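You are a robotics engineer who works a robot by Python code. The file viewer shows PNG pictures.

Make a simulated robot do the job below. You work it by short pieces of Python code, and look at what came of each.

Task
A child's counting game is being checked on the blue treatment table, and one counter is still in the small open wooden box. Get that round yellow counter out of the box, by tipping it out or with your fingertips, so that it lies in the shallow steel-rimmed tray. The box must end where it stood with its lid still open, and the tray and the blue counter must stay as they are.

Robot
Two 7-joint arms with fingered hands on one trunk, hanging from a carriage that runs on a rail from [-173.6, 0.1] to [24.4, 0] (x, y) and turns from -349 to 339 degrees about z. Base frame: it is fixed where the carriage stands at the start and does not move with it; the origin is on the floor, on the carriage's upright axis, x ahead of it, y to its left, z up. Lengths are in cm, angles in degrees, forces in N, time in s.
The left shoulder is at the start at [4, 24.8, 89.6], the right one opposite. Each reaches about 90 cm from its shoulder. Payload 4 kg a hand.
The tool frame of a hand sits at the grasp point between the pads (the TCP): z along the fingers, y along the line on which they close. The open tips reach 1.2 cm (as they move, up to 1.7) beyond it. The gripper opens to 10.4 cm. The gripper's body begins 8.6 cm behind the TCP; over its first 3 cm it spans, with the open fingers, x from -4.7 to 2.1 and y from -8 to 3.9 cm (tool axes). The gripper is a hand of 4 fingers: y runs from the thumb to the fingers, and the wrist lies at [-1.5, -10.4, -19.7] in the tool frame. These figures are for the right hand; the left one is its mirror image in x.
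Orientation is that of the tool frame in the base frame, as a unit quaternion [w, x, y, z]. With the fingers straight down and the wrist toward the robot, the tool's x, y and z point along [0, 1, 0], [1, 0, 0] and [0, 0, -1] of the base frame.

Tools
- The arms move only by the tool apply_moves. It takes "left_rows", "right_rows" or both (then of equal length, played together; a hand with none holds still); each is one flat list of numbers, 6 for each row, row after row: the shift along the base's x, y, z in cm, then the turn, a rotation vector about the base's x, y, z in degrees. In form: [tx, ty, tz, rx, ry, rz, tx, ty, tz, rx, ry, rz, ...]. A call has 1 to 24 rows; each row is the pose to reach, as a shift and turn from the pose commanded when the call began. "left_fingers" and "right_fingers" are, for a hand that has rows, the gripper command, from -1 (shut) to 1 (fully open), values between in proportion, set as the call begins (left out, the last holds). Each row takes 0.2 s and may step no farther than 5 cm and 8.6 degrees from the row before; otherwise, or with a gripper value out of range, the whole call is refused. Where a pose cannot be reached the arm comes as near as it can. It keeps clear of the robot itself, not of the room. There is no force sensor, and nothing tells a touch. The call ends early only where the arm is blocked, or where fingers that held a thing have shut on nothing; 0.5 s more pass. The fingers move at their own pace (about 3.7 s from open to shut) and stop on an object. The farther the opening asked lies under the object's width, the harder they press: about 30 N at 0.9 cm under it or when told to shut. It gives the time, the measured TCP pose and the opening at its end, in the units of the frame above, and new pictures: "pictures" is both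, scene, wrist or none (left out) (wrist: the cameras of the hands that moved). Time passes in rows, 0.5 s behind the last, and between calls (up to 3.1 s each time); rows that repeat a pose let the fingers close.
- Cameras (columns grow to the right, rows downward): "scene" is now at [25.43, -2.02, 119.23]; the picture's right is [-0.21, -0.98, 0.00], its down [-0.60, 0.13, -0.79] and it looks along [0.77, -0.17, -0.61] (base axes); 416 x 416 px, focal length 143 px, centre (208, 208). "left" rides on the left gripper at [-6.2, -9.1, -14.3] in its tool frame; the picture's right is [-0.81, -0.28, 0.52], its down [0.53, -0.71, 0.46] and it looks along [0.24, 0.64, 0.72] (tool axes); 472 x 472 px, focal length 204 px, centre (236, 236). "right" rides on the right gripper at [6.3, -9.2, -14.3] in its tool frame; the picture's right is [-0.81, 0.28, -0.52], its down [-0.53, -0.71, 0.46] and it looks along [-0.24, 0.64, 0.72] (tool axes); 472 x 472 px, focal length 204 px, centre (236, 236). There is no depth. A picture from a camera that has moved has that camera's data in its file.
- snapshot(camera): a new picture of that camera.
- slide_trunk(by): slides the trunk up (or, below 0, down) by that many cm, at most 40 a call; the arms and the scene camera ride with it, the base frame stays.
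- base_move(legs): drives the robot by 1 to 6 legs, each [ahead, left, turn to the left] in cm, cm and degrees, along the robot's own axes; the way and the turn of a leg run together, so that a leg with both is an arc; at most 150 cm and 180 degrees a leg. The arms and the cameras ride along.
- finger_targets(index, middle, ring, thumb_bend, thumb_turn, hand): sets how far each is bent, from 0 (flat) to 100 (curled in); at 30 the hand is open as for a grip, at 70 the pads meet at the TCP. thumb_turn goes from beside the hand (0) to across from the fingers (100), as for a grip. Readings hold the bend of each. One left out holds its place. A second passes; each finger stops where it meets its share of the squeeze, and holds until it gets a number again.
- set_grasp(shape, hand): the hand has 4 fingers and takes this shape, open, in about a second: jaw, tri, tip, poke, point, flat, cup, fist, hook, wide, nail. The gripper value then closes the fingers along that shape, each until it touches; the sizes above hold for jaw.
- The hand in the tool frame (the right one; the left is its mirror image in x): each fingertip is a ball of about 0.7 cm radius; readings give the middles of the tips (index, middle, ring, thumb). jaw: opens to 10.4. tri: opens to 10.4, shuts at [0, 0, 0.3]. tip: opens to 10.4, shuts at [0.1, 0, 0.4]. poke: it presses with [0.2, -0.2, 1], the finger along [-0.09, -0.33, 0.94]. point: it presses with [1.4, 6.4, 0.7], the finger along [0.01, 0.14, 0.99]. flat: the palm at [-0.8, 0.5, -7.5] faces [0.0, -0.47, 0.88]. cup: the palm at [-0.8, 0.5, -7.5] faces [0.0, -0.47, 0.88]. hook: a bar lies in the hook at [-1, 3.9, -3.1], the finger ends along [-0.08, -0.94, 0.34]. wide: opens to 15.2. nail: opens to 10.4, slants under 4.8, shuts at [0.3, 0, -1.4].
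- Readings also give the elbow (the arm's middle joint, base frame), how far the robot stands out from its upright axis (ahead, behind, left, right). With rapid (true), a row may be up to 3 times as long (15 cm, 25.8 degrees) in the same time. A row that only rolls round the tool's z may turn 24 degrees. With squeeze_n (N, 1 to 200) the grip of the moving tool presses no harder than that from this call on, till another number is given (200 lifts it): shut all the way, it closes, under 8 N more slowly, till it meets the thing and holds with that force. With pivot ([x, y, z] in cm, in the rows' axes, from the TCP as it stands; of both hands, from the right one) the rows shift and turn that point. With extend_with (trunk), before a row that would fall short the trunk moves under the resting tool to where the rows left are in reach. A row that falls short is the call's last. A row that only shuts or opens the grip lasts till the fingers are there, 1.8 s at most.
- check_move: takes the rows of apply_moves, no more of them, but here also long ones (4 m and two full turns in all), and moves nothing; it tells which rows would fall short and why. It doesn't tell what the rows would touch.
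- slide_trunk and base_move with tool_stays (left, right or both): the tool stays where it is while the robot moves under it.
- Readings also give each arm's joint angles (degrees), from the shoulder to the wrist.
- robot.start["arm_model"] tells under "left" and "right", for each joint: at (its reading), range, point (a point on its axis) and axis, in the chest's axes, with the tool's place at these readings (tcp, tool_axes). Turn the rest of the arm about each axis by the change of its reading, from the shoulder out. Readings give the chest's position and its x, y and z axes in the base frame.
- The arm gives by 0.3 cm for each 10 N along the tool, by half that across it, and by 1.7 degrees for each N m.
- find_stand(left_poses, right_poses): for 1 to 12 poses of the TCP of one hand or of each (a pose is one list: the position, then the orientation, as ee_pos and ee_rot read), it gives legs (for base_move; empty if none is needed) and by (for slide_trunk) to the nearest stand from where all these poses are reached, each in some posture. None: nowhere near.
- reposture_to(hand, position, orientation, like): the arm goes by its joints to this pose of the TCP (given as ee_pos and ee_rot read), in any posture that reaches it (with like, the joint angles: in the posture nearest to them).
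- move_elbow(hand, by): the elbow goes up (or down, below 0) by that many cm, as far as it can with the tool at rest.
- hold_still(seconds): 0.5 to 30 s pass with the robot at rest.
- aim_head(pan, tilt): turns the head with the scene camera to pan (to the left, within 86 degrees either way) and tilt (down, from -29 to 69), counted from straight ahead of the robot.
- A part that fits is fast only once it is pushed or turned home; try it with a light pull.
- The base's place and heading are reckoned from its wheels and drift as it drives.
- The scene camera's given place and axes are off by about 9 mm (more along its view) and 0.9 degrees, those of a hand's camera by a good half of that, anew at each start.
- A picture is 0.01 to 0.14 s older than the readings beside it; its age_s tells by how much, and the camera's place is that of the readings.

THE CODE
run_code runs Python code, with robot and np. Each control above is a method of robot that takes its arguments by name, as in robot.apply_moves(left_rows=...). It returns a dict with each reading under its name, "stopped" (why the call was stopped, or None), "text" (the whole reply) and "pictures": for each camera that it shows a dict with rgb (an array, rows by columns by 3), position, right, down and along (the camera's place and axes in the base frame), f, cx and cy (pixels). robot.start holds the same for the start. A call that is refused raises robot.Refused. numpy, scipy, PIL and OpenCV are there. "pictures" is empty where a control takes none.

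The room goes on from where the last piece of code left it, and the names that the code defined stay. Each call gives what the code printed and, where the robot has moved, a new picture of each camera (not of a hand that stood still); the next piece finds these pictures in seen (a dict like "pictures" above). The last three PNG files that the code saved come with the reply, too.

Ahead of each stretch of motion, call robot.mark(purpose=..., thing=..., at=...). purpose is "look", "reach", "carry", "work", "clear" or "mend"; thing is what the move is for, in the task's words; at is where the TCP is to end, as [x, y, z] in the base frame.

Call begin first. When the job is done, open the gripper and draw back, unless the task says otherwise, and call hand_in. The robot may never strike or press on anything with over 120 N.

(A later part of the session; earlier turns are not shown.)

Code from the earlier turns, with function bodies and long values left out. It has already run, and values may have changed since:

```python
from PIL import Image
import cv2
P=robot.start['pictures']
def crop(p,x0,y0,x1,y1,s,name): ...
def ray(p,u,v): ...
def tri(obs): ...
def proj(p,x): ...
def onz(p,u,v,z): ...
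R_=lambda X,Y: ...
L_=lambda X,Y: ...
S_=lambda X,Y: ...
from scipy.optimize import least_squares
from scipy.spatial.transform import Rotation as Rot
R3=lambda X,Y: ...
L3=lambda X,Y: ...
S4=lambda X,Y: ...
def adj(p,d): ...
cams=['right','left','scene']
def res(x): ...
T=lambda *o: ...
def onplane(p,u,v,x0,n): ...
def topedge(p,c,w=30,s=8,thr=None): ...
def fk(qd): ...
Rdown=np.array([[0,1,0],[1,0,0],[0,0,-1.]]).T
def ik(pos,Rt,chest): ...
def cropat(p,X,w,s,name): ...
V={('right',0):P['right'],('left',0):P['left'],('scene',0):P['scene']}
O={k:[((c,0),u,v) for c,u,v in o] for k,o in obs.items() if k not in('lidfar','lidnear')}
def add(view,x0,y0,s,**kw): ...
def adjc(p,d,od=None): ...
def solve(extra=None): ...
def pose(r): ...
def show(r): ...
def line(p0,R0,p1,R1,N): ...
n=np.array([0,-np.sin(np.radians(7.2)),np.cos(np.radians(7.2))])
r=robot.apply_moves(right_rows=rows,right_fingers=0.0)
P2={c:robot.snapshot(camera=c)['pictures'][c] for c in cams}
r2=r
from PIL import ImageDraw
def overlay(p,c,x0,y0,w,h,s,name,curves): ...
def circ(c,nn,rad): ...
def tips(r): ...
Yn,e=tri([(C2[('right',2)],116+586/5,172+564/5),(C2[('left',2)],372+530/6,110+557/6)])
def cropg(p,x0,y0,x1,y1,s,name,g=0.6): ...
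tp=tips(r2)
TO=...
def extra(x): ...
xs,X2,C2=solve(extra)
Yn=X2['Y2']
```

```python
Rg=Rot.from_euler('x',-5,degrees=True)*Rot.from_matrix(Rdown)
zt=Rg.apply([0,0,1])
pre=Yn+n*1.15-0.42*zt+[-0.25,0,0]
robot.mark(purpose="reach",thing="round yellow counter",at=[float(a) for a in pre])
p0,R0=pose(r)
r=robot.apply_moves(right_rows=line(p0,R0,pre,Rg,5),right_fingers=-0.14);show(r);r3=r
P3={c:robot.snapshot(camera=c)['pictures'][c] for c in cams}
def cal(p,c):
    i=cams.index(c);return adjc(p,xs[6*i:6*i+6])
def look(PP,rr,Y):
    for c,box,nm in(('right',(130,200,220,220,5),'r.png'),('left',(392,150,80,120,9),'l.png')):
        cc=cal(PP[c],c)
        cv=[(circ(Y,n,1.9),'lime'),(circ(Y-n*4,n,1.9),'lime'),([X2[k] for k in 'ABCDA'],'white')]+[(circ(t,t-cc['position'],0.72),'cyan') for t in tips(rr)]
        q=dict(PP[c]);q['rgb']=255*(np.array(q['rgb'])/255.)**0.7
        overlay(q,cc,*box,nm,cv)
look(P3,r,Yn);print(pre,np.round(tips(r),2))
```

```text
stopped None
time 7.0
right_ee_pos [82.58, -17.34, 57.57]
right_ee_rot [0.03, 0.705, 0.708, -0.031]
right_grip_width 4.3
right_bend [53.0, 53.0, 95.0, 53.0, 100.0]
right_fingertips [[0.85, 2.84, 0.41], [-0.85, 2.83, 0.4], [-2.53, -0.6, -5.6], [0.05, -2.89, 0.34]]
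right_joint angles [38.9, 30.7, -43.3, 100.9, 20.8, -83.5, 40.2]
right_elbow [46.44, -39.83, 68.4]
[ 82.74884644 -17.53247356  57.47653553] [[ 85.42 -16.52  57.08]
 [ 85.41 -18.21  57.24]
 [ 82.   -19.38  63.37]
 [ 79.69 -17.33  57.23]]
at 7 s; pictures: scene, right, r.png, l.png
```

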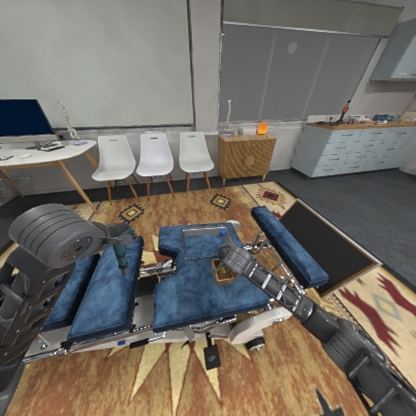

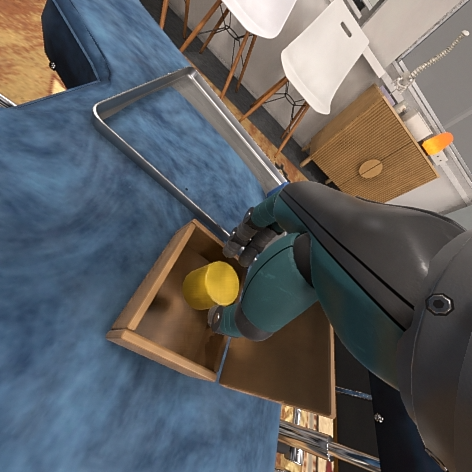

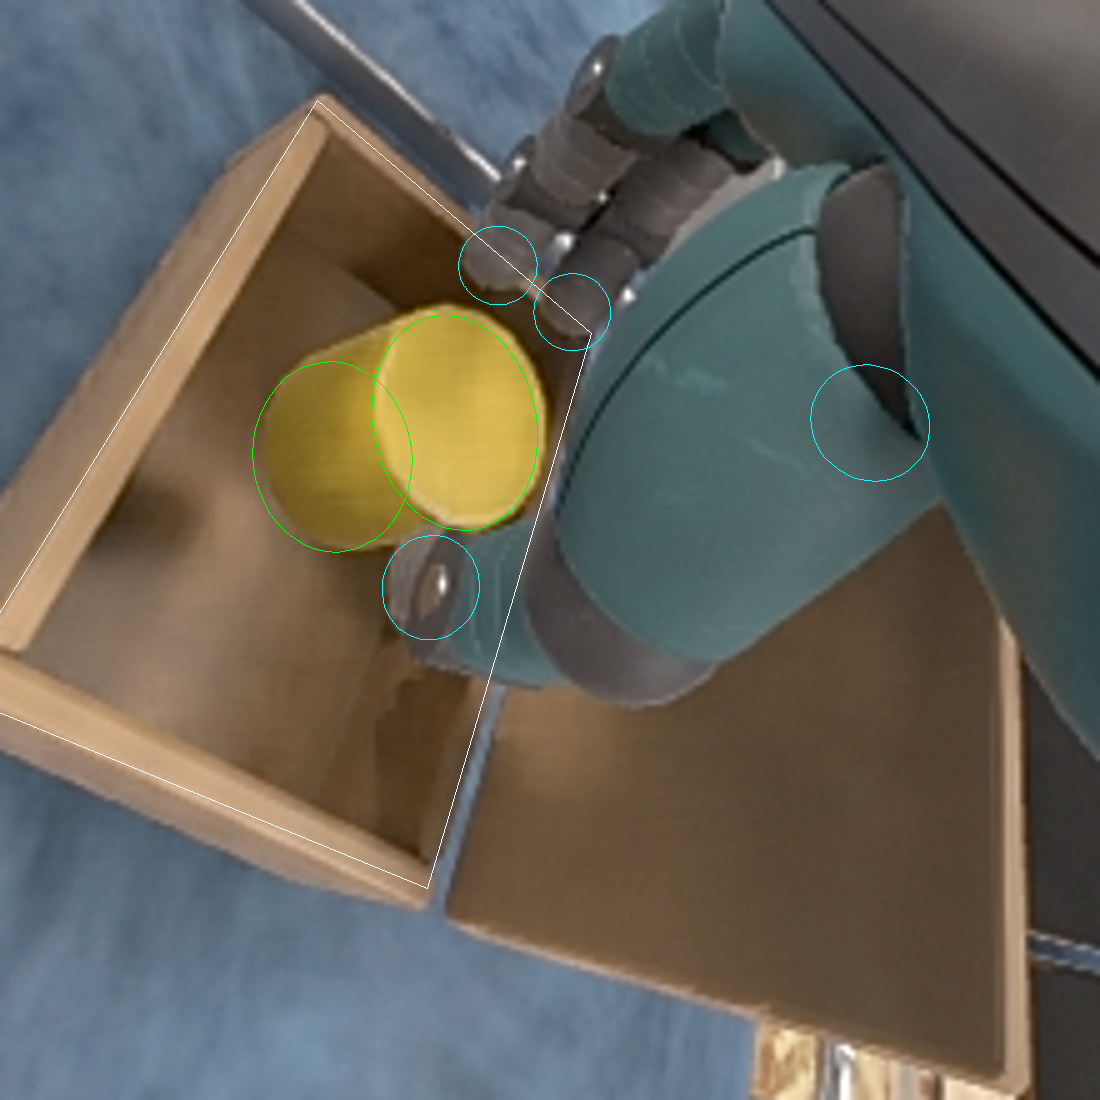

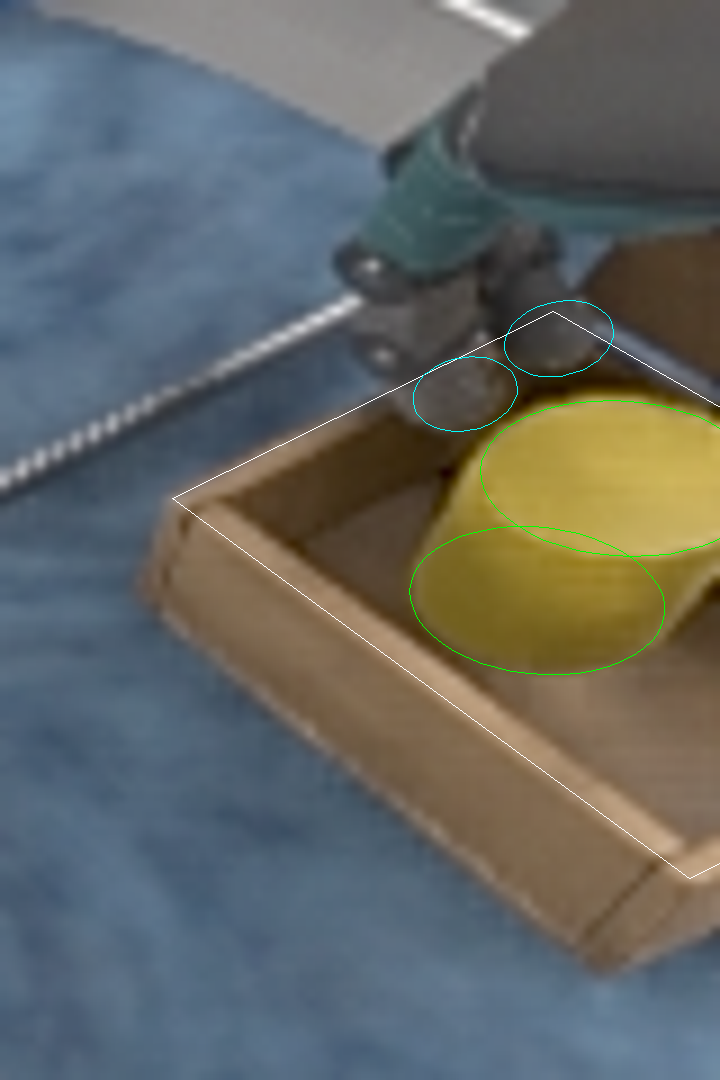

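```python
def fitcirc(p,cc,Y,rad=None,thr=0.8):
    e=topedge(p,proj(cc,Y),w=36,thr=thr)
    W=np.array([onplane(cc,u,v,Y,n) for u,v in e]);return cv2.fitEllipse(W[:,:2].astype(np.float32))
cr,cl=cal(P3['right'],'right'),cal(P3['left'],'left')
Y3,e=tri([(cr,130+461/5,200+416/5),(cl,372+530/6,110+557/6)]);print(Y3,e)
for X,Y in[(450,305),(548,425),(470,528),(374,400),(325,135),(455,245)]:print(onplane(cr,130+X/5,200+Y/5,Y3 if Y>300 else Y3-n*0.6,n).round(2))
print('B',tri([(cr,130+323/5,200+94/5),(cl,372+233/6,110+572/6)]))
print('idx',tri([(cr,130+499/5,200+260/5),(cl,392+457/9,150+394/9)]))
print('mid',tri([(cr,130+574/5,200+306/5),(cl,392+552/9,150+337/9)]))
```

```text
[ 83.00562519 -17.37106777  56.01497226] [0.0, 0.0]
[ 84.74 -16.31  56.15]
[ 83.98 -19.27  55.77]
[ 81.37 -18.33  55.89]
[ 82.27 -15.67  56.23]
[ 86.4  -12.76  55.99]
[ 86.38 -16.15  55.56]
B (array([ 87.05253878, -12.27404584,  56.05009242]), [0.07, 0.07])
idx (array([ 85.49877147, -16.4644236 ,  57.10246141]), [0.03, 0.03])
mid (array([ 85.47004734, -18.13825901,  57.33597166]), [0.02, 0.02])
at 7 s; pictures: none, as the robot has not moved
```

```python
robot.mark(purpose="reach",thing="round yellow counter",at=[82.5,-17.3,55.5])
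r=robot.apply_moves(right_rows=[0.08,-0.08,-0.6,0,0,0, 0.08,-0.06,-1.2,0,0,0, 0,-0.03,-1.7,0,0,0, -0.12,0,-2.05,0,0,0]);show(r)
print(np.round(tips(r),2))
if r['stopped'] is None and tips(r)[0][2]<55.35 and tips(r)[1][2]<55.5:
    r=robot.apply_moves(right_rows=[0,0,0,0,0,0],right_fingers=-1,squeeze_n=8);show(r)
    print(np.round(tips(r),2))
r4=r
P4={c:robot.snapshot(camera=c)['pictures'][c] for c in cams}
look(P4,r,Y3)
```

```text
stopped None
time 8.3
right_ee_pos [82.4, -17.4, 55.74]
right_ee_rot [0.033, 0.705, 0.708, -0.029]
right_grip_width 4.43
right_bend [54.0, 54.0, 95.0, 53.0, 100.0]
right_fingertips [[0.9, 2.79, 0.33], [-0.91, 2.84, 0.31], [-2.53, -0.6, -5.6], [0.05, -2.89, 0.34]]
right_joint angles [37.2, 30.8, -43.8, 100.2, 19.2, -81.1, 40.8]
right_elbow [45.75, -39.83, 67.81]
[[ 85.19 -16.52  55.35]
 [ 85.25 -18.32  55.53]
 [ 81.78 -19.43  61.54]
 [ 79.51 -17.39  55.38]]
at 8 s; pictures: scene, right, r.png, l.png
```

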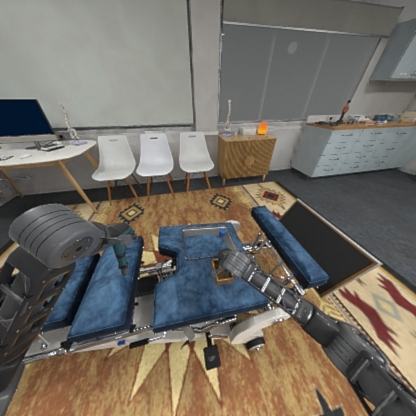

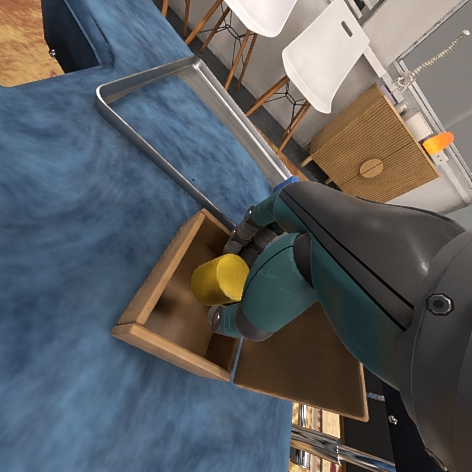

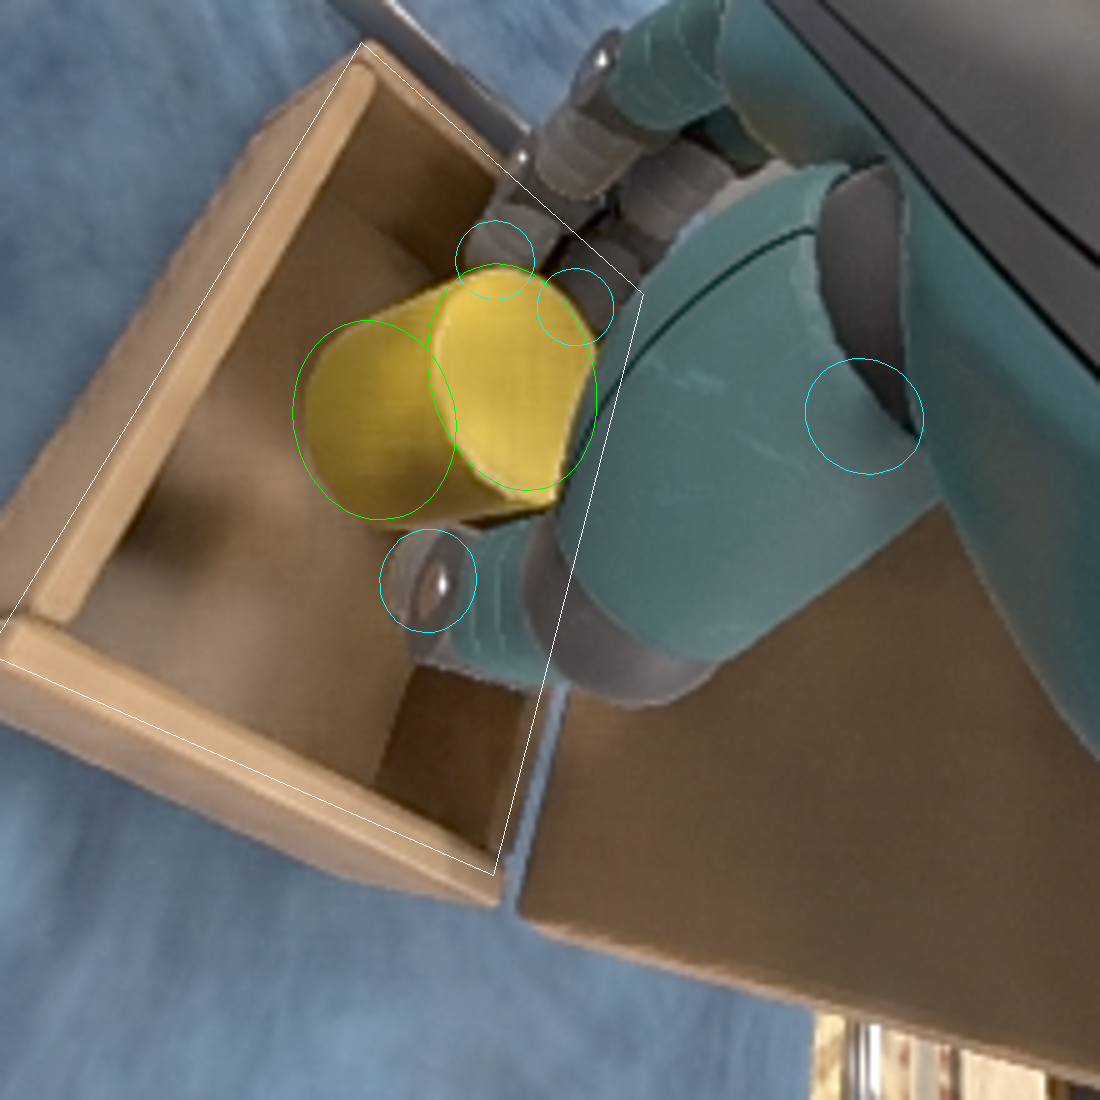

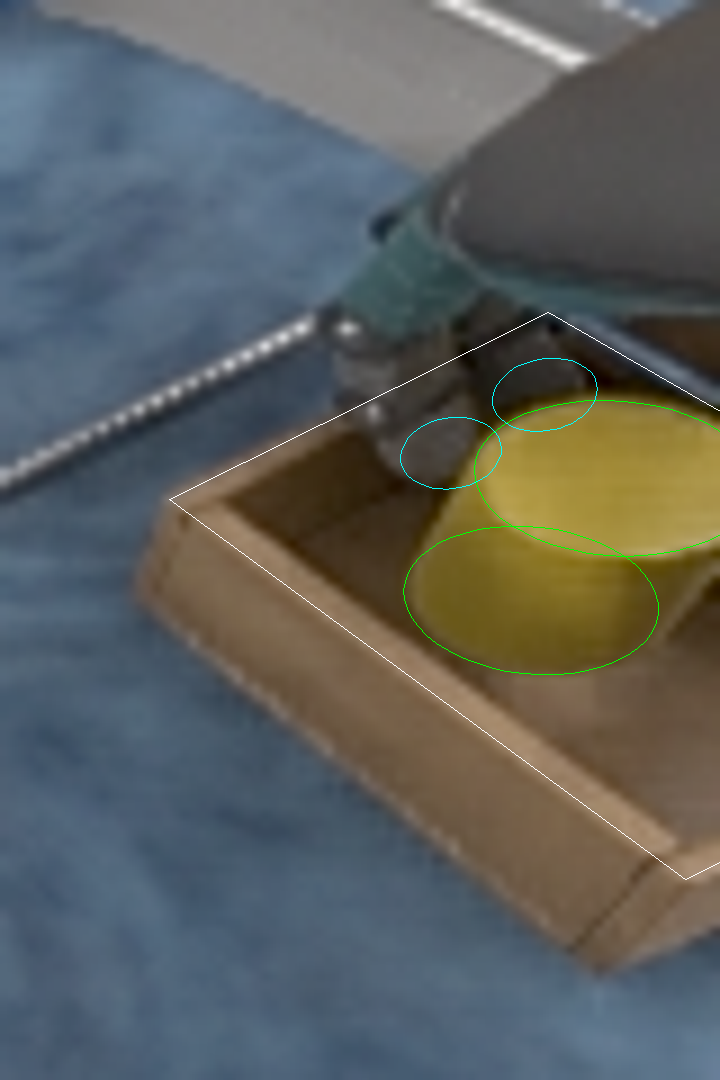

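```python
robot.mark(purpose="reach",thing="round yellow counter",at=[82.1,-17.3,55.2])
r=robot.apply_moves(right_rows=[-0.2,0.03,-0.08,0,0,0, -0.4,0.06,-0.3,0,0,0]);show(r)
r=robot.apply_moves(right_rows=[0,0,0,0,0,0],right_fingers=-1,squeeze_n=8);show(r)
print(np.round(tips(r),2))
r4=r
P4={c:robot.snapshot(camera=c)['pictures'][c] for c in cams}
look(P4,r,Y3+[-0.8,0,0])
```

```text
stopped None
time 9.1
right_ee_pos [82.23, -17.49, 55.6]
right_ee_rot [0.035, 0.705, 0.707, -0.029]
right_grip_width 4.48
right_bend [53.0, 53.0, 95.0, 52.0, 100.0]
right_fingertips [[0.93, 2.93, 0.43], [-0.86, 2.86, 0.39], [-2.53, -0.6, -5.6], [0.05, -2.89, 0.34]]
right_joint angles [36.6, 31.0, -44.0, 101.0, 18.6, -81.1, 41.4]
right_elbow [45.73, -39.72, 67.81]
stopped None
time 10.6
right_ee_pos [82.14, -17.37, 55.34]
right_ee_rot [0.032, 0.705, 0.708, -0.03]
right_grip_width 3.42
right_bend [57.0, 57.0, 99.0, 57.0, 100.0]
right_fingertips [[0.89, 2.46, 0.41], [-0.95, 2.4, 0.4], [-2.59, -0.69, -6.09], [0.0, -2.49, 0.33]]
right_joint angles [36.6, 30.9, -44.0, 100.8, 18.9, -81.1, 41.2]
right_elbow [45.57, -39.78, 67.61]
[[ 84.6  -16.51  54.86]
 [ 84.55 -18.34  55.03]
 [ 81.44 -19.42  61.63]
 [ 79.65 -17.41  55.  ]]
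at 11 s; pictures: scene, right, r.png, l.png
```

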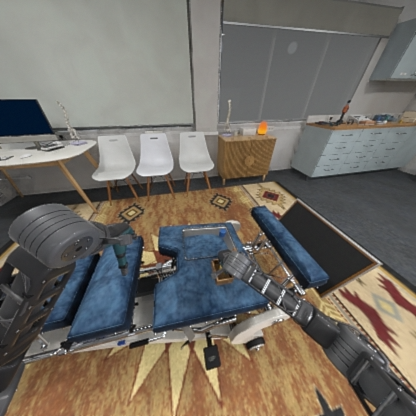

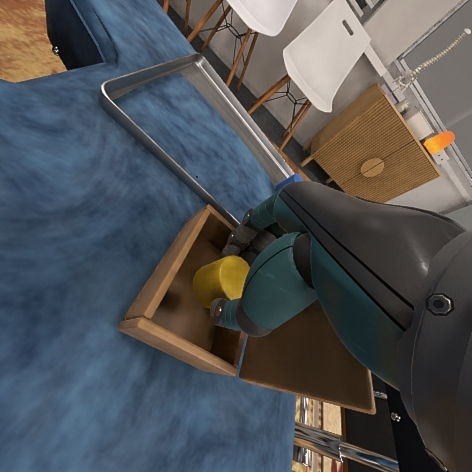

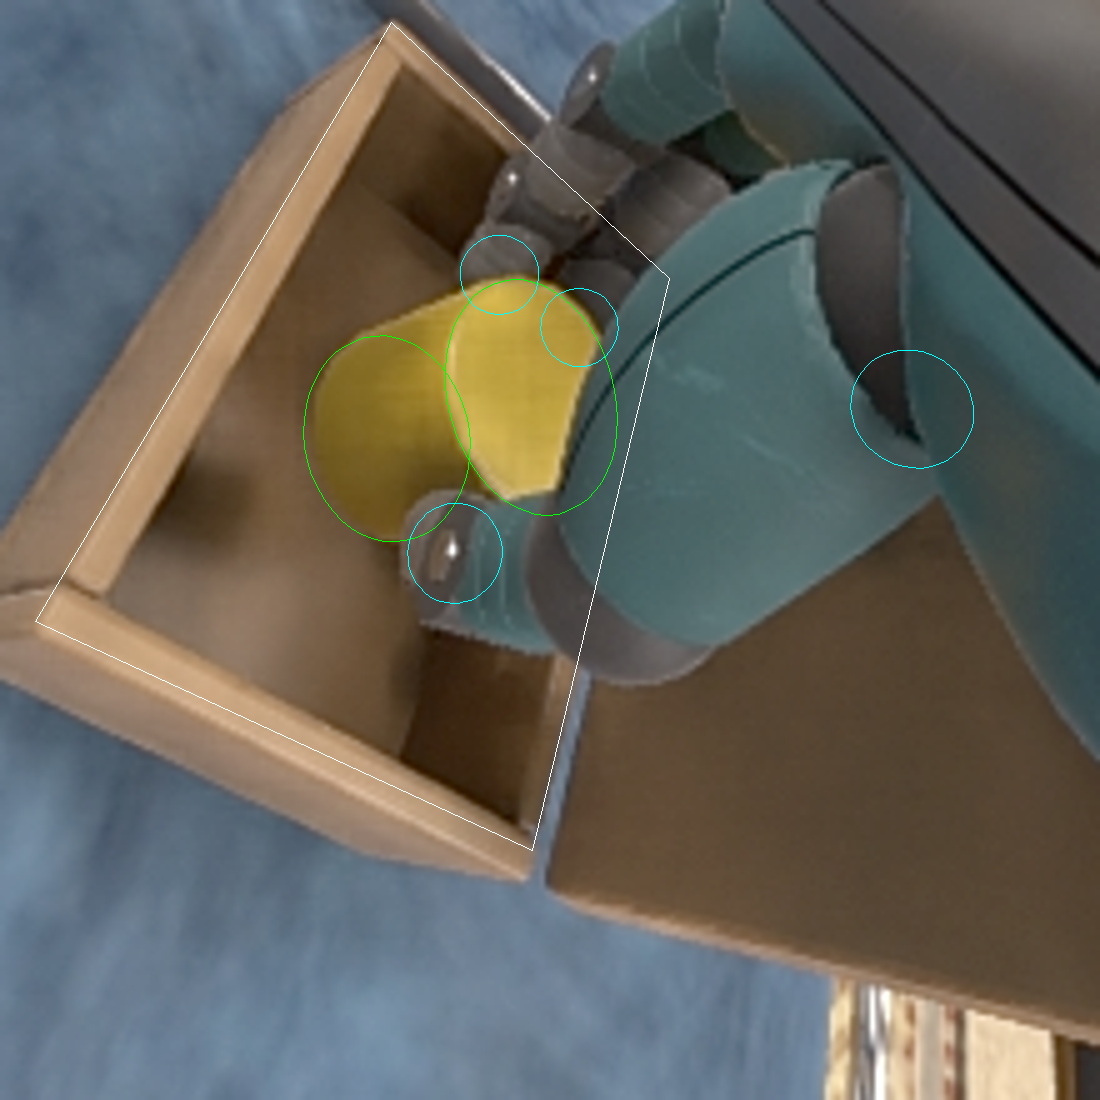

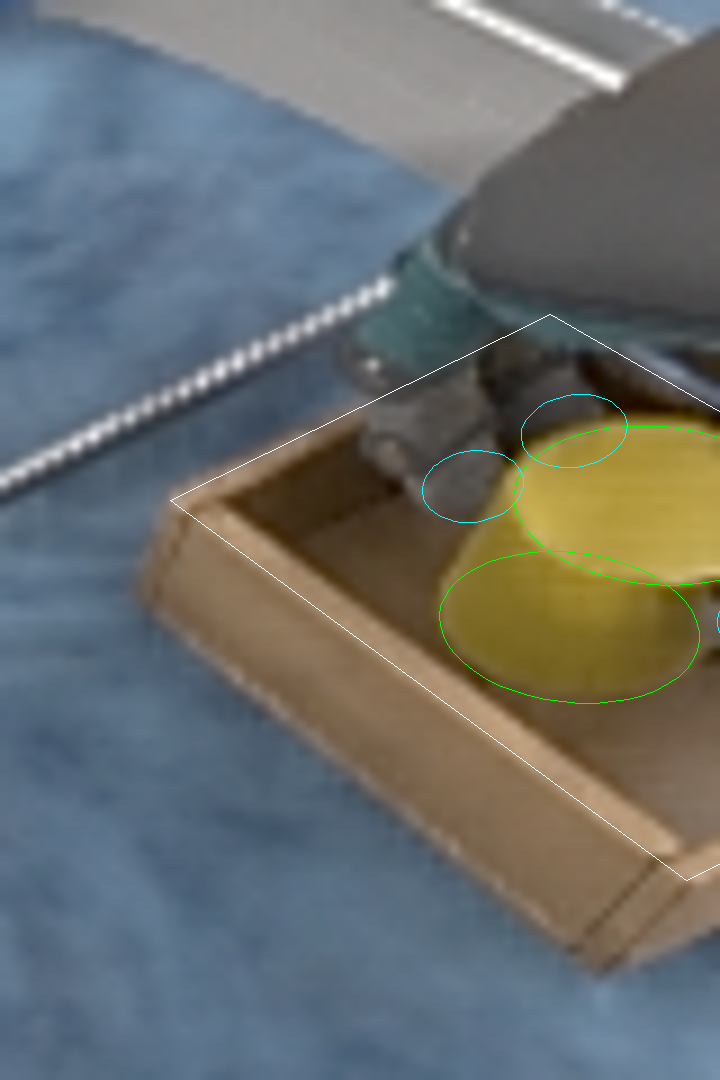

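```python
def px(view,x0,y0,s,l):return [(C2[view],x0+X/s,y0+Y/s) for X,Y in l]
r1=lambda l:px(('right',1),9,115,5,l);l1=lambda l:px(('left',1),313,93,5,l);r0=lambda l:px(('right',0),105,90,7,l);rr2=lambda l:px(('right',2),116,172,5,l)
edges={'near':r1([(200,328),(440,482),(660,622),(790,708)])+l1([(170,672),(500,500),(780,362)])+r0([(140,315),(370,490),(680,755)])+rr2([(90,15),(330,182),(555,332)]),
'left':r1([(195,265),(350,182),(510,88)])+l1([(0,545),(100,665)]),
'far':r1([(560,92),(760,255),(965,415)])+l1([(0,358),(200,245),(370,148)]),
'right':r1([(975,460),(900,590),(830,705)])+l1([(420,148),(600,228),(790,312)])}
def bp(ob,a):
    nn=np.array([-a[1],-a[2],1.]);return np.array([onplane(c,u,v,np.array([100,-13,a[0]]),nn) for c,u,v in ob])
def f(a):
    out=[]
    for k,ob in edges.items():
        W=bp(ob,a)[:,:2];W=W-W.mean(0);out+=list(W@np.linalg.svd(W)[2][1])
    return out
sr=least_squares(f,[54,0,0.12]);print('rim',sr.x,np.degrees(np.arctan(sr.x[1:])),np.abs(sr.fun).max())
for k,ob in edges.items():print(k,bp(ob,sr.x).round(1).tolist())
bR=r1([(462,160),(520,190),(600,238),(680,298),(740,352),(800,405),(825,450),(826,500),(800,565),(770,615),(742,660)])
bL=l1([(0,465),(100,395),(200,342),(300,303),(350,293),(430,297),(500,318),(600,365),(675,405)])+r0([(480,292),(600,402),(690,505)])
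def dpoly(p,Q):
    d=[]
    for a,b in zip(Q[:-1],Q[1:]):
        t=np.clip((p-a)@(b-a)/((b-a)@(b-a)),0,1);v=p-a-t*(b-a);d.append(np.linalg.norm(v)*np.sign((b-a)[0]*v[1]-(b-a)[1]*v[0]))
    return min(d,key=abs)
def g(a):
    Q=bp(bR,a)[:,:2];return [dpoly(p,Q) for p in bp(bL,a)[:,:2]]
sf=least_squares(lambda a:g([a[0],*sr.x[1:]]),[52.5]);print('floor',sf.x,np.round(sf.fun,2))
sf2=least_squares(g,[52.5,0,0.12]);print(sf2.x)
nt=np.array([-sr.x[1],-sr.x[2],1]);nt/=np.linalg.norm(nt)
fz=lambda x,y:sf.x[0]+sr.x[1]*(x-100)+sr.x[2]*(y+13)
hb=(X2['Bl']-[100,-13,sf.x[0]])@nt;print('blue h',hb,'dot above floor',X2['dot'][2]-fz(*X2['dot'][:2]))
for v,nm in((('right',1),'r.png'),(('left',1),'l.png')):
    c=proj(C2[v],X2['Bl']-nt*1.7).astype(int)
    overlay(V[v],C2[v],c[0]-25,c[1]-25,50,50,14,nm,[(circ(X2['Bl'],nt,1.8),'red'),(circ(X2['Bl']-nt*hb,nt,1.8),'red')])
```

```text
rim [ 5.37062428e+01 -1.94197605e-02  1.37521630e-01] [-1.11253048  7.8302928 ] 0.42779146302760473
near [[90.2, -1.3, 55.5], [90.2, -10.7, 54.2], [90.4, -20.7, 52.8], [90.3, -27.5, 51.9], [90.0, -1.2, 55.5], [90.4, -15.7, 53.5], [90.3, -26.8, 52.0], [90.1, -1.5, 55.5], [90.7, -11.0, 54.2], [90.3, -26.8, 52.0], [90.6, -1.2, 55.5], [90.3, -8.0, 54.6], [90.2, -15.2, 53.6]]
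left [[92.3, 0.6, 55.7], [100.0, 0.5, 55.6], [110.8, 0.6, 55.4], [100.7, 0.6, 55.6], [91.9, 0.8, 55.8]]
far [[112.9, -0.7, 55.2], [112.9, -12.8, 53.5], [113.5, -27.1, 51.5], [112.9, -6.2, 54.4], [113.0, -18.1, 52.7], [113.3, -27.9, 51.4]]
right [[111.0, -29.0, 51.3], [99.7, -29.1, 51.5], [91.6, -29.1, 51.7], [111.3, -29.1, 51.3], [100.7, -29.0, 51.5], [92.2, -29.0, 51.7]]
floor [52.2417581] [-0.04  0.12  0.35 -0.08 -0.    0.02  0.06 -0.14 -0.41  0.07  0.27  0.2 ]
[5.22279013e+01 2.68510595e-02 1.34416757e-01]
blue h 4.337431789314432 dot above floor 0.041176437639109054
at 11 s; pictures: r.png, l.png
```

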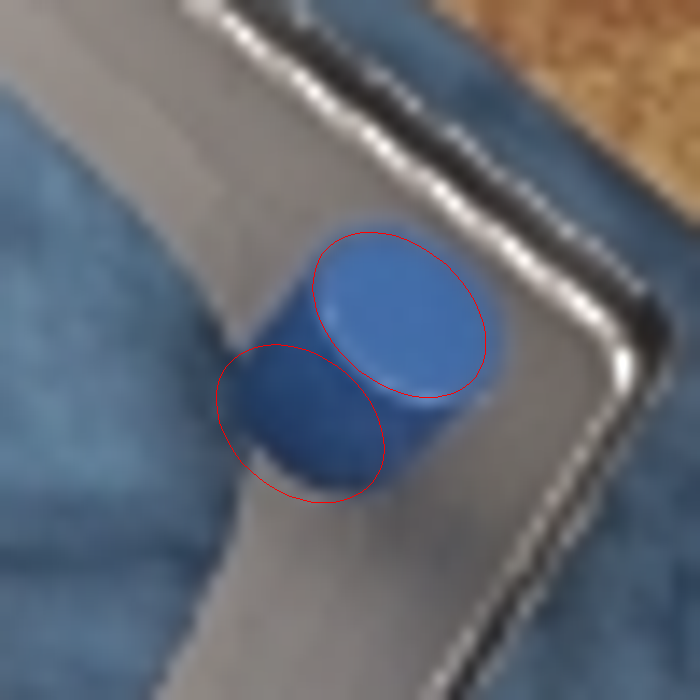

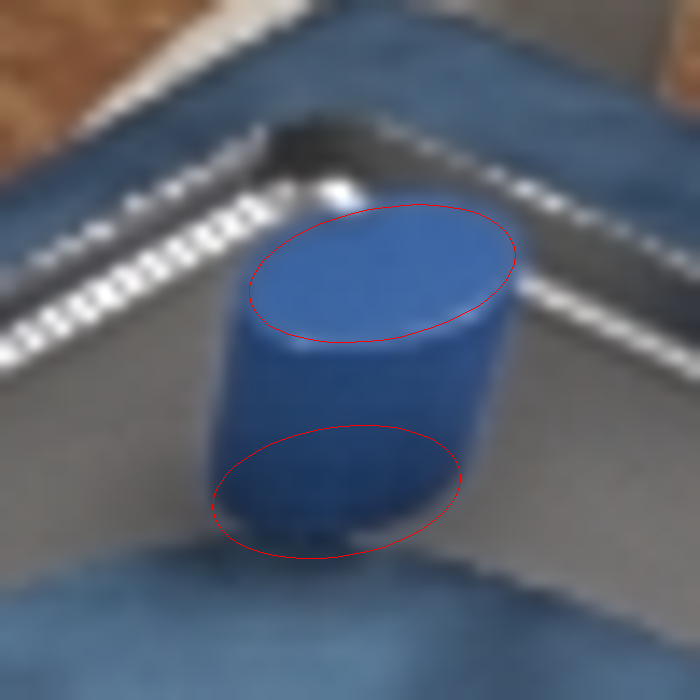

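```python
p0,R0=pose(r)
robot.mark(purpose="carry",thing="round yellow counter",at=[99.5,-13.0,55.6])
path=[[0,0.03,0.6],[0,0.1,1.6],[0,0.25,3.0],[0.2,0.5,4.6],[1.2,0.9,6.0],[3.3,1.5,6.8],[6.2,2.2,7.0],[9.5,2.9,6.8],[12.6,3.5,6.1],[15.0,4.0,5.0],[16.6,4.25,3.7],[17.25,4.37,2.5],[17.36,4.37,1.6]]
rows=[float(a) for i,p in enumerate(path) for a in p+[0.6*max(0,i-3)/9,0,0]]
print(robot.check_move(right_rows=rows)['text'])
r=robot.apply_moves(right_rows=rows);show(r);r5=r
P5={c:robot.snapshot(camera=c)['pictures'][c] for c in cams}
p4,R4=pose(r4);Yt=R4.inv().apply(Y3+[-0.75,0,0]-p4);ntool=R4.inv().apply(n)
def look2(PP,rr):
    p,Rm=pose(rr);Y=p+Rm.apply(Yt);nn=Rm.apply(ntool);print('top',Y,nn)
    for c,w,s,nm in(('right',70,7,'r.png'),('left',35,12,'l.png')):
        cc=cal(PP[c],c);ce=proj(cc,Y-nn*2).astype(int)
        cv=[(circ(Y,nn,1.95),'lime'),(circ(Y-nn*3.8,nn,1.95),'lime')]+[(circ(t,t-cc['position'],0.72),'cyan') for t in tips(rr)]
        q=dict(PP[c]);q['rgb']=255*(np.array(q['rgb'])/255.)**0.7
        overlay(q,cc,ce[0]-w,ce[1]-w,2*w,2*w,s,nm,cv);print(nm,ce-w,s)
look2(P5,r)
```

```text
every row is in reach
right fingertips at the last pose, as now bent (base frame): [[101.8, -12.1, 56.3], [101.8, -13.9, 56.5], [98.7, -15.0, 63.1], [96.9, -13.0, 56.5]]
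stopped None
time 13.7
right_ee_pos [99.57, -12.9, 56.88]
right_ee_rot [0.027, 0.705, 0.708, -0.028]
right_grip_width 3.22
right_bend [57.0, 57.0, 100.0, 57.0, 100.0]
right_fingertips [[0.89, 2.46, 0.41], [-0.95, 2.4, 0.4], [-2.45, -0.42, -6.67], [0.0, -2.49, 0.33]]
right_joint angles [62.0, 5.4, -45.2, 44.0, 21.1, -62.6, 27.3]
right_elbow [56.21, -25.81, 76.56]
top [ 99.68849867 -12.90775535  57.55442997] [ 0.00420128 -0.13513134  0.99081879]
r.png [153 213] 7
l.png [331 136] 12
at 14 s; pictures: scene, right, r.png, l.png
```

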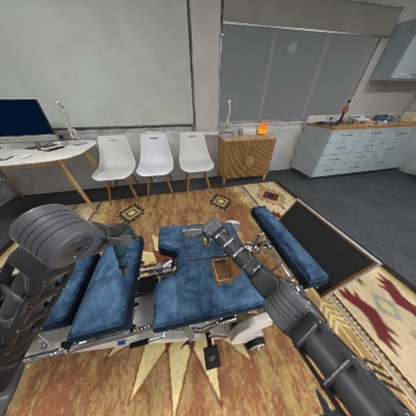

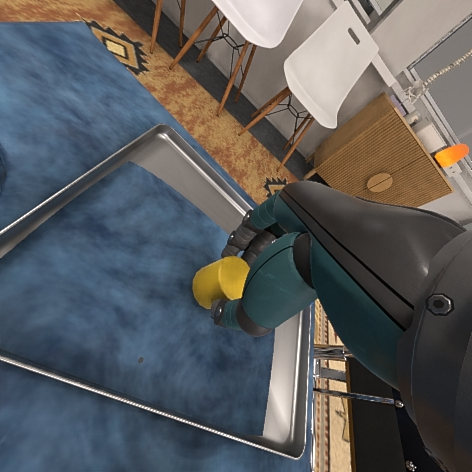

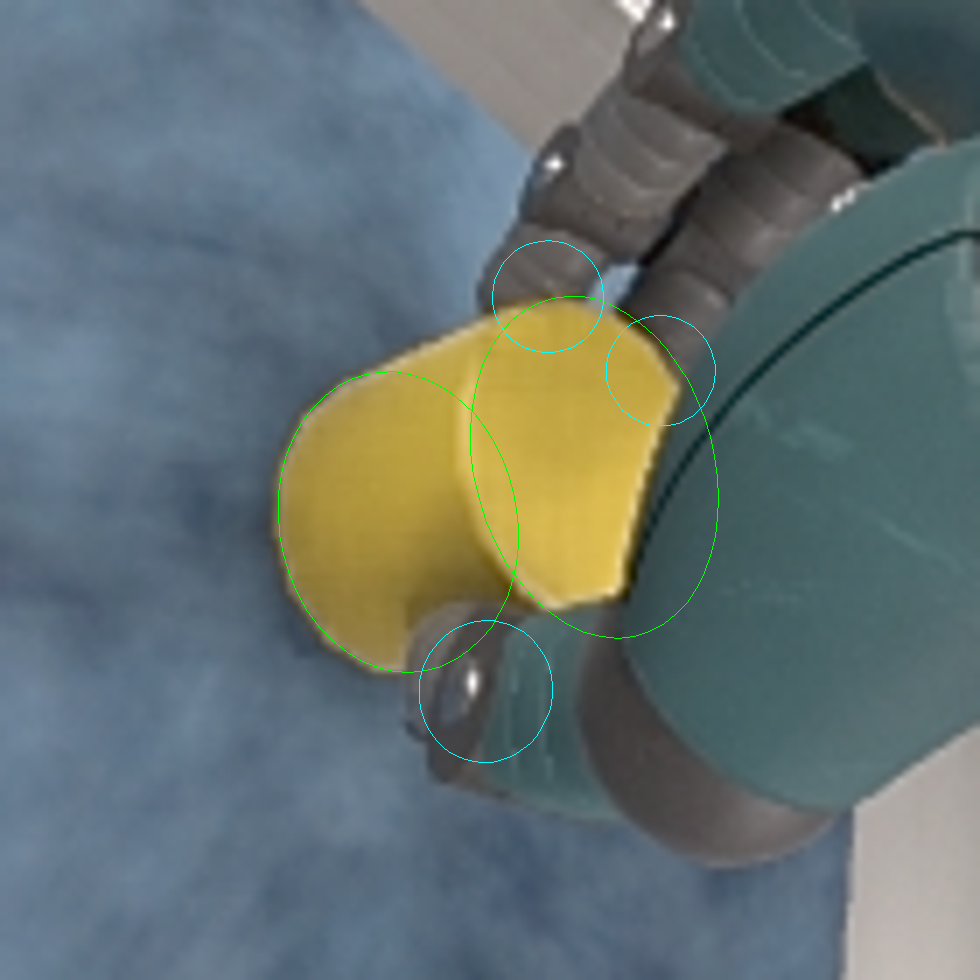

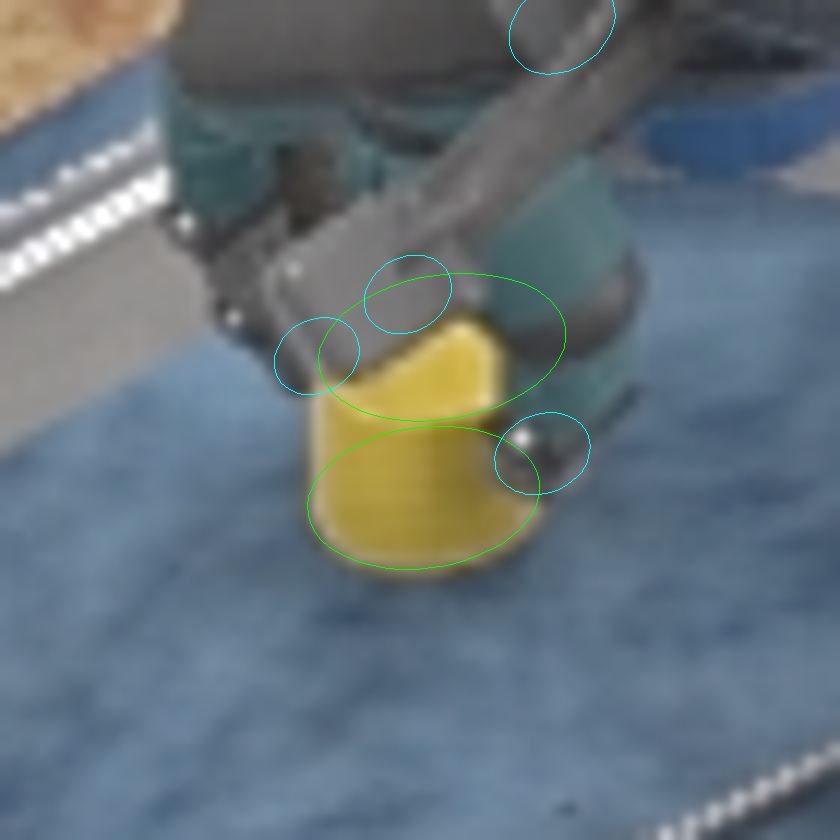

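```python
c5=cal(P5['right'],'right')
print('dot',tri([(c5,141,360)]+[(C2[v],a,b) for v,a,b in O['dot']]))
a_=[sf.x[0],*sr.x[1:]]
cv=[(bp(ob[:4 if k=='near' else 3],sr.x),'red') for k,ob in edges.items()]
for dz,col in((0,'lime'),(0.5,'yellow')):
    cv+=[(bp(bR,[a_[0]+dz,a_[1],a_[2]]),col),(bp(bL[:9],[a_[0]+dz,a_[1],a_[2]]),col)]
overlay(P5['right'],c5,0,110,330,362,3,'r.png',cv)
```

```text
dot (array([ 92.63692251, -10.05378628,  52.77784778]), [0.07, 0.01, 0.12, 0.03, 0.09, 0.01, 0.09])
at 14 s; pictures: r.png
```

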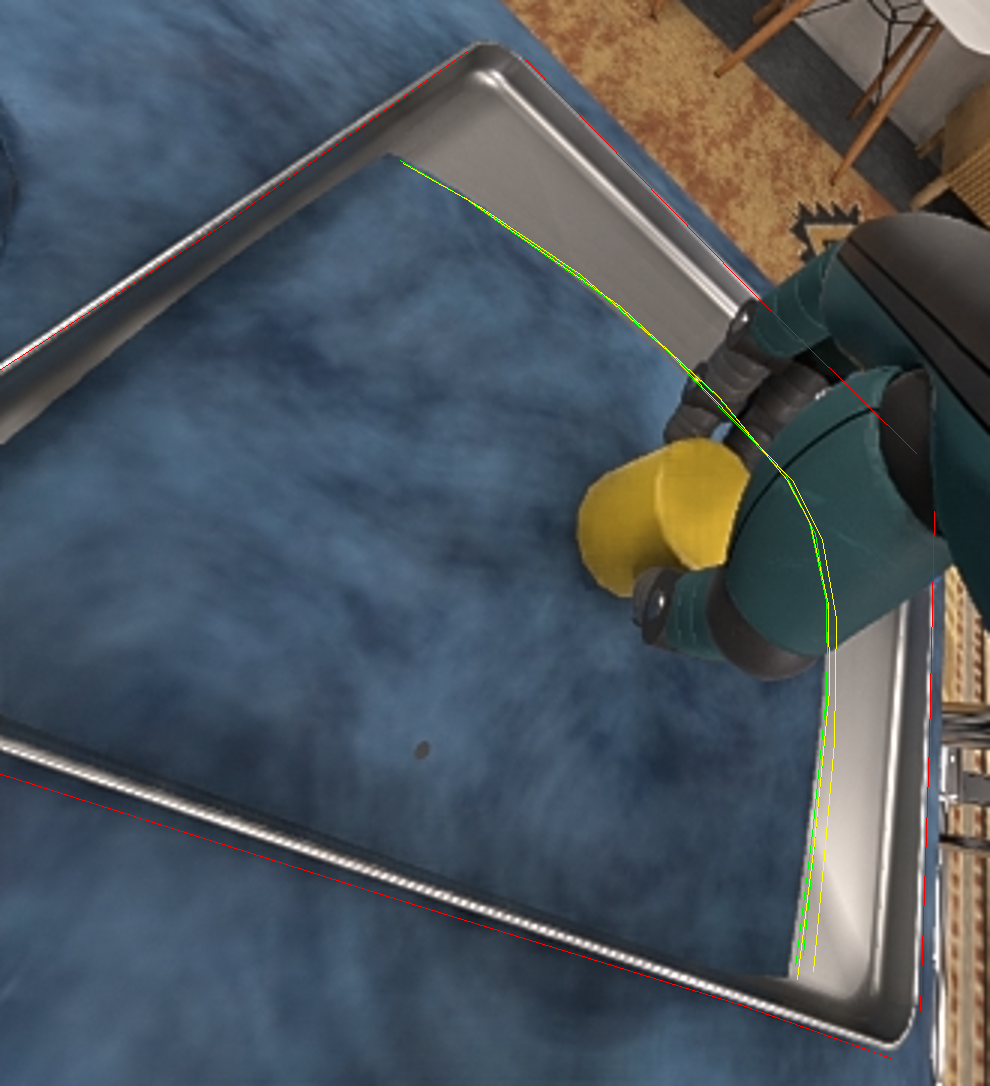

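```python
robot.mark(purpose="carry",thing="round yellow counter",at=[99.6,-12.9,55.5])
r=robot.apply_moves(right_rows=[0,0,-0.5,0,0,0, 0,0,-0.9,0,0,0, 0,0,-1.2,0,0,0, 0,0,-1.4,0,0,0]);show(r);r6=r
P6={c:robot.snapshot(camera=c)['pictures'][c] for c in cams}
look2(P6,r)
```

```text
stopped None
time 15.0
right_ee_pos [99.54, -13.0, 55.71]
right_ee_rot [0.028, 0.705, 0.708, -0.027]
right_grip_width 3.39
right_bend [58.0, 57.0, 100.0, 57.0, 100.0]
right_fingertips [[0.9, 2.37, 0.39], [-0.95, 2.4, 0.4], [-2.45, -0.42, -6.67], [-0.12, -2.51, 0.33]]
right_joint angles [61.3, 5.2, -45.3, 43.0, 20.6, -61.1, 27.5]
right_elbow [56.26, -25.82, 76.02]
top [ 99.65659274 -13.00774646  56.38476218] [ 0.00141552 -0.13513697  0.99082592]
r.png [152 212] 7
l.png [332 140] 12
at 15 s; pictures: scene, right, r.png, l.png
```

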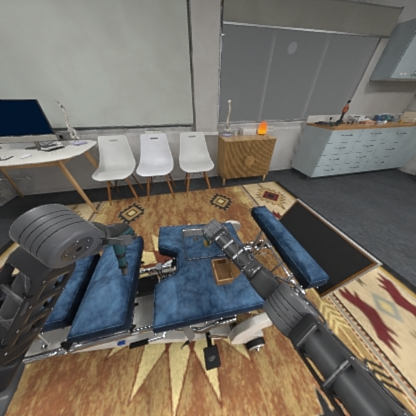

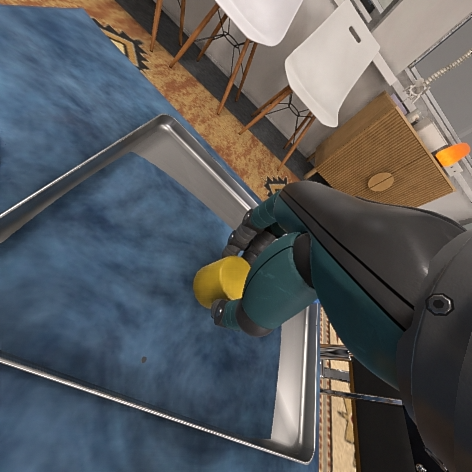

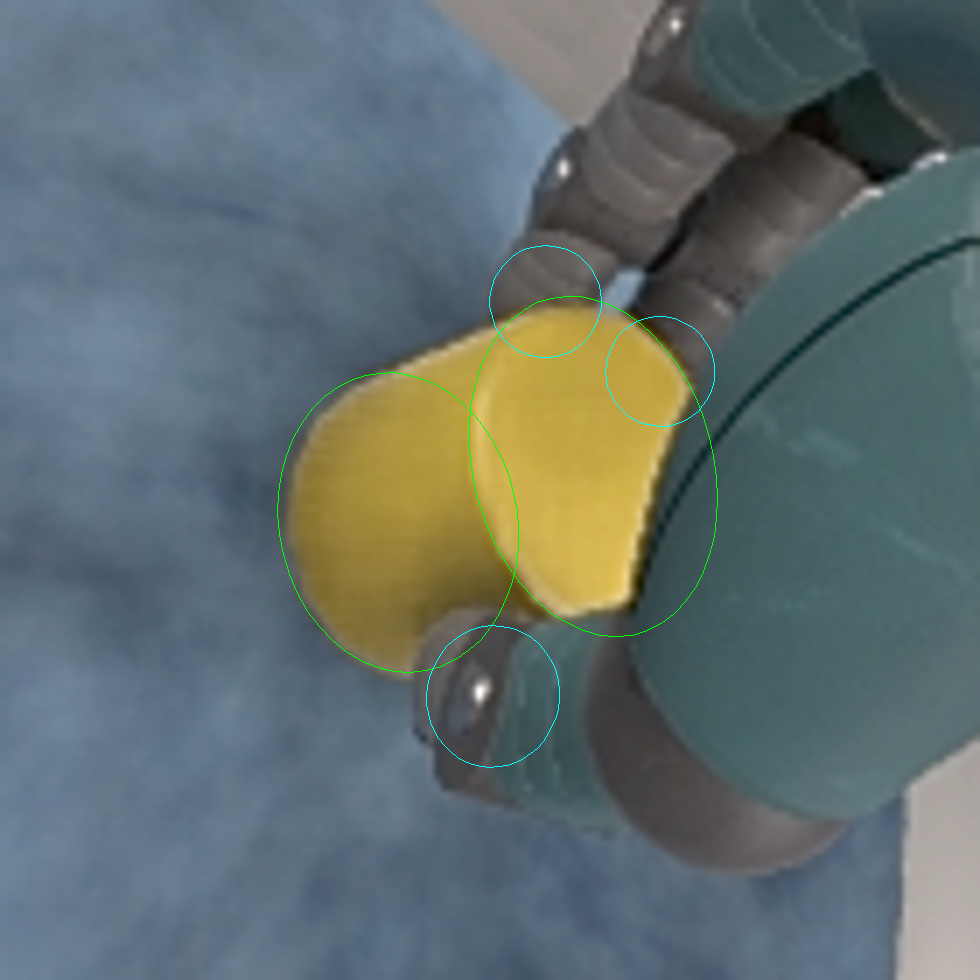

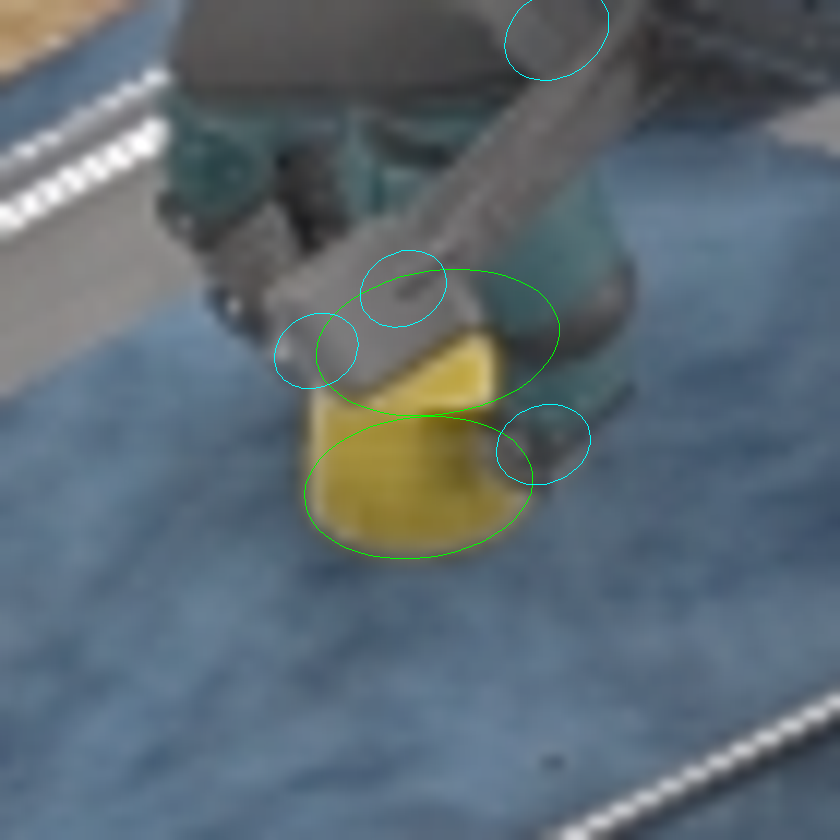

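```python
robot.mark(purpose="clear",thing="round yellow counter",at=[78.5,-25,78.5])
path=[[0,0,0.05],[0,0,0.1],[0,0,0.1],[0,0,0.15],[0,0,0.2],[0,-0.1,1.0],[0,-0.3,2.6],[-0.2,-0.6,5],[-1.2,-1.2,8.2],[-3.2,-2.3,11.6],[-6.2,-3.8,14.7],[-9.8,-5.7,17.3],[-13.5,-7.7,19.5],[-16.9,-9.6,21.2],[-19.5,-11.1,22.4],[-21,-12,23]]
rows=[float(a) for p in path for a in p+[0,0,0]]
print(robot.check_move(right_rows=rows)['text'])
r=robot.apply_moves(right_rows=rows,right_fingers=1);show(r)
P7={c:robot.snapshot(camera=c)['pictures'][c] for c in cams}
Yf=np.array([99.66,-13.0,56.38])
for c,box,nm in(('right',(0,110,280,280,4),'r.png'),('left',(282,105,190,170,6),'l.png'),('scene',(165,210,100,90,10),'s.png')):
    cv=[(circ(Yf,nt,1.95),'lime'),(circ(X2['Bl'],nt,1.95),'red'),([X2[k] for k in 'ABCDA'],'white')]+[(bp(ob[:4 if k=='near' else 3],sr.x),'red') for k,ob in edges.items()]
    overlay(P7[c],cal(P7[c],c),*box,nm,cv)
```

```text
every row is in reach
right fingertips at the last pose, as now bent (base frame): [[80.7, -24.1, 77.9], [80.8, -25.9, 78.1], [78.0, -27.0, 85.2], [75.9, -25.1, 78.1]]
stopped None
time 20.3
right_ee_pos [78.34, -25.06, 78.43]
right_ee_rot [0.028, 0.705, 0.708, -0.027]
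right_grip_width 9.78
right_bend [30.0, 30.0, 95.0, 34.0, 97.0]
right_fingertips [[0.86, 5.71, 0.29], [-0.84, 5.88, 0.42], [-2.52, -0.7, -5.64], [-0.02, -5.94, 0.22]]
right_joint angles [51.8, 38.4, -27.5, 113.5, 39.5, -106.6, 33.0]
right_elbow [48.8, -44.02, 75.3]
at 22 s; pictures: scene, right, r.png, l.png, s.png
```

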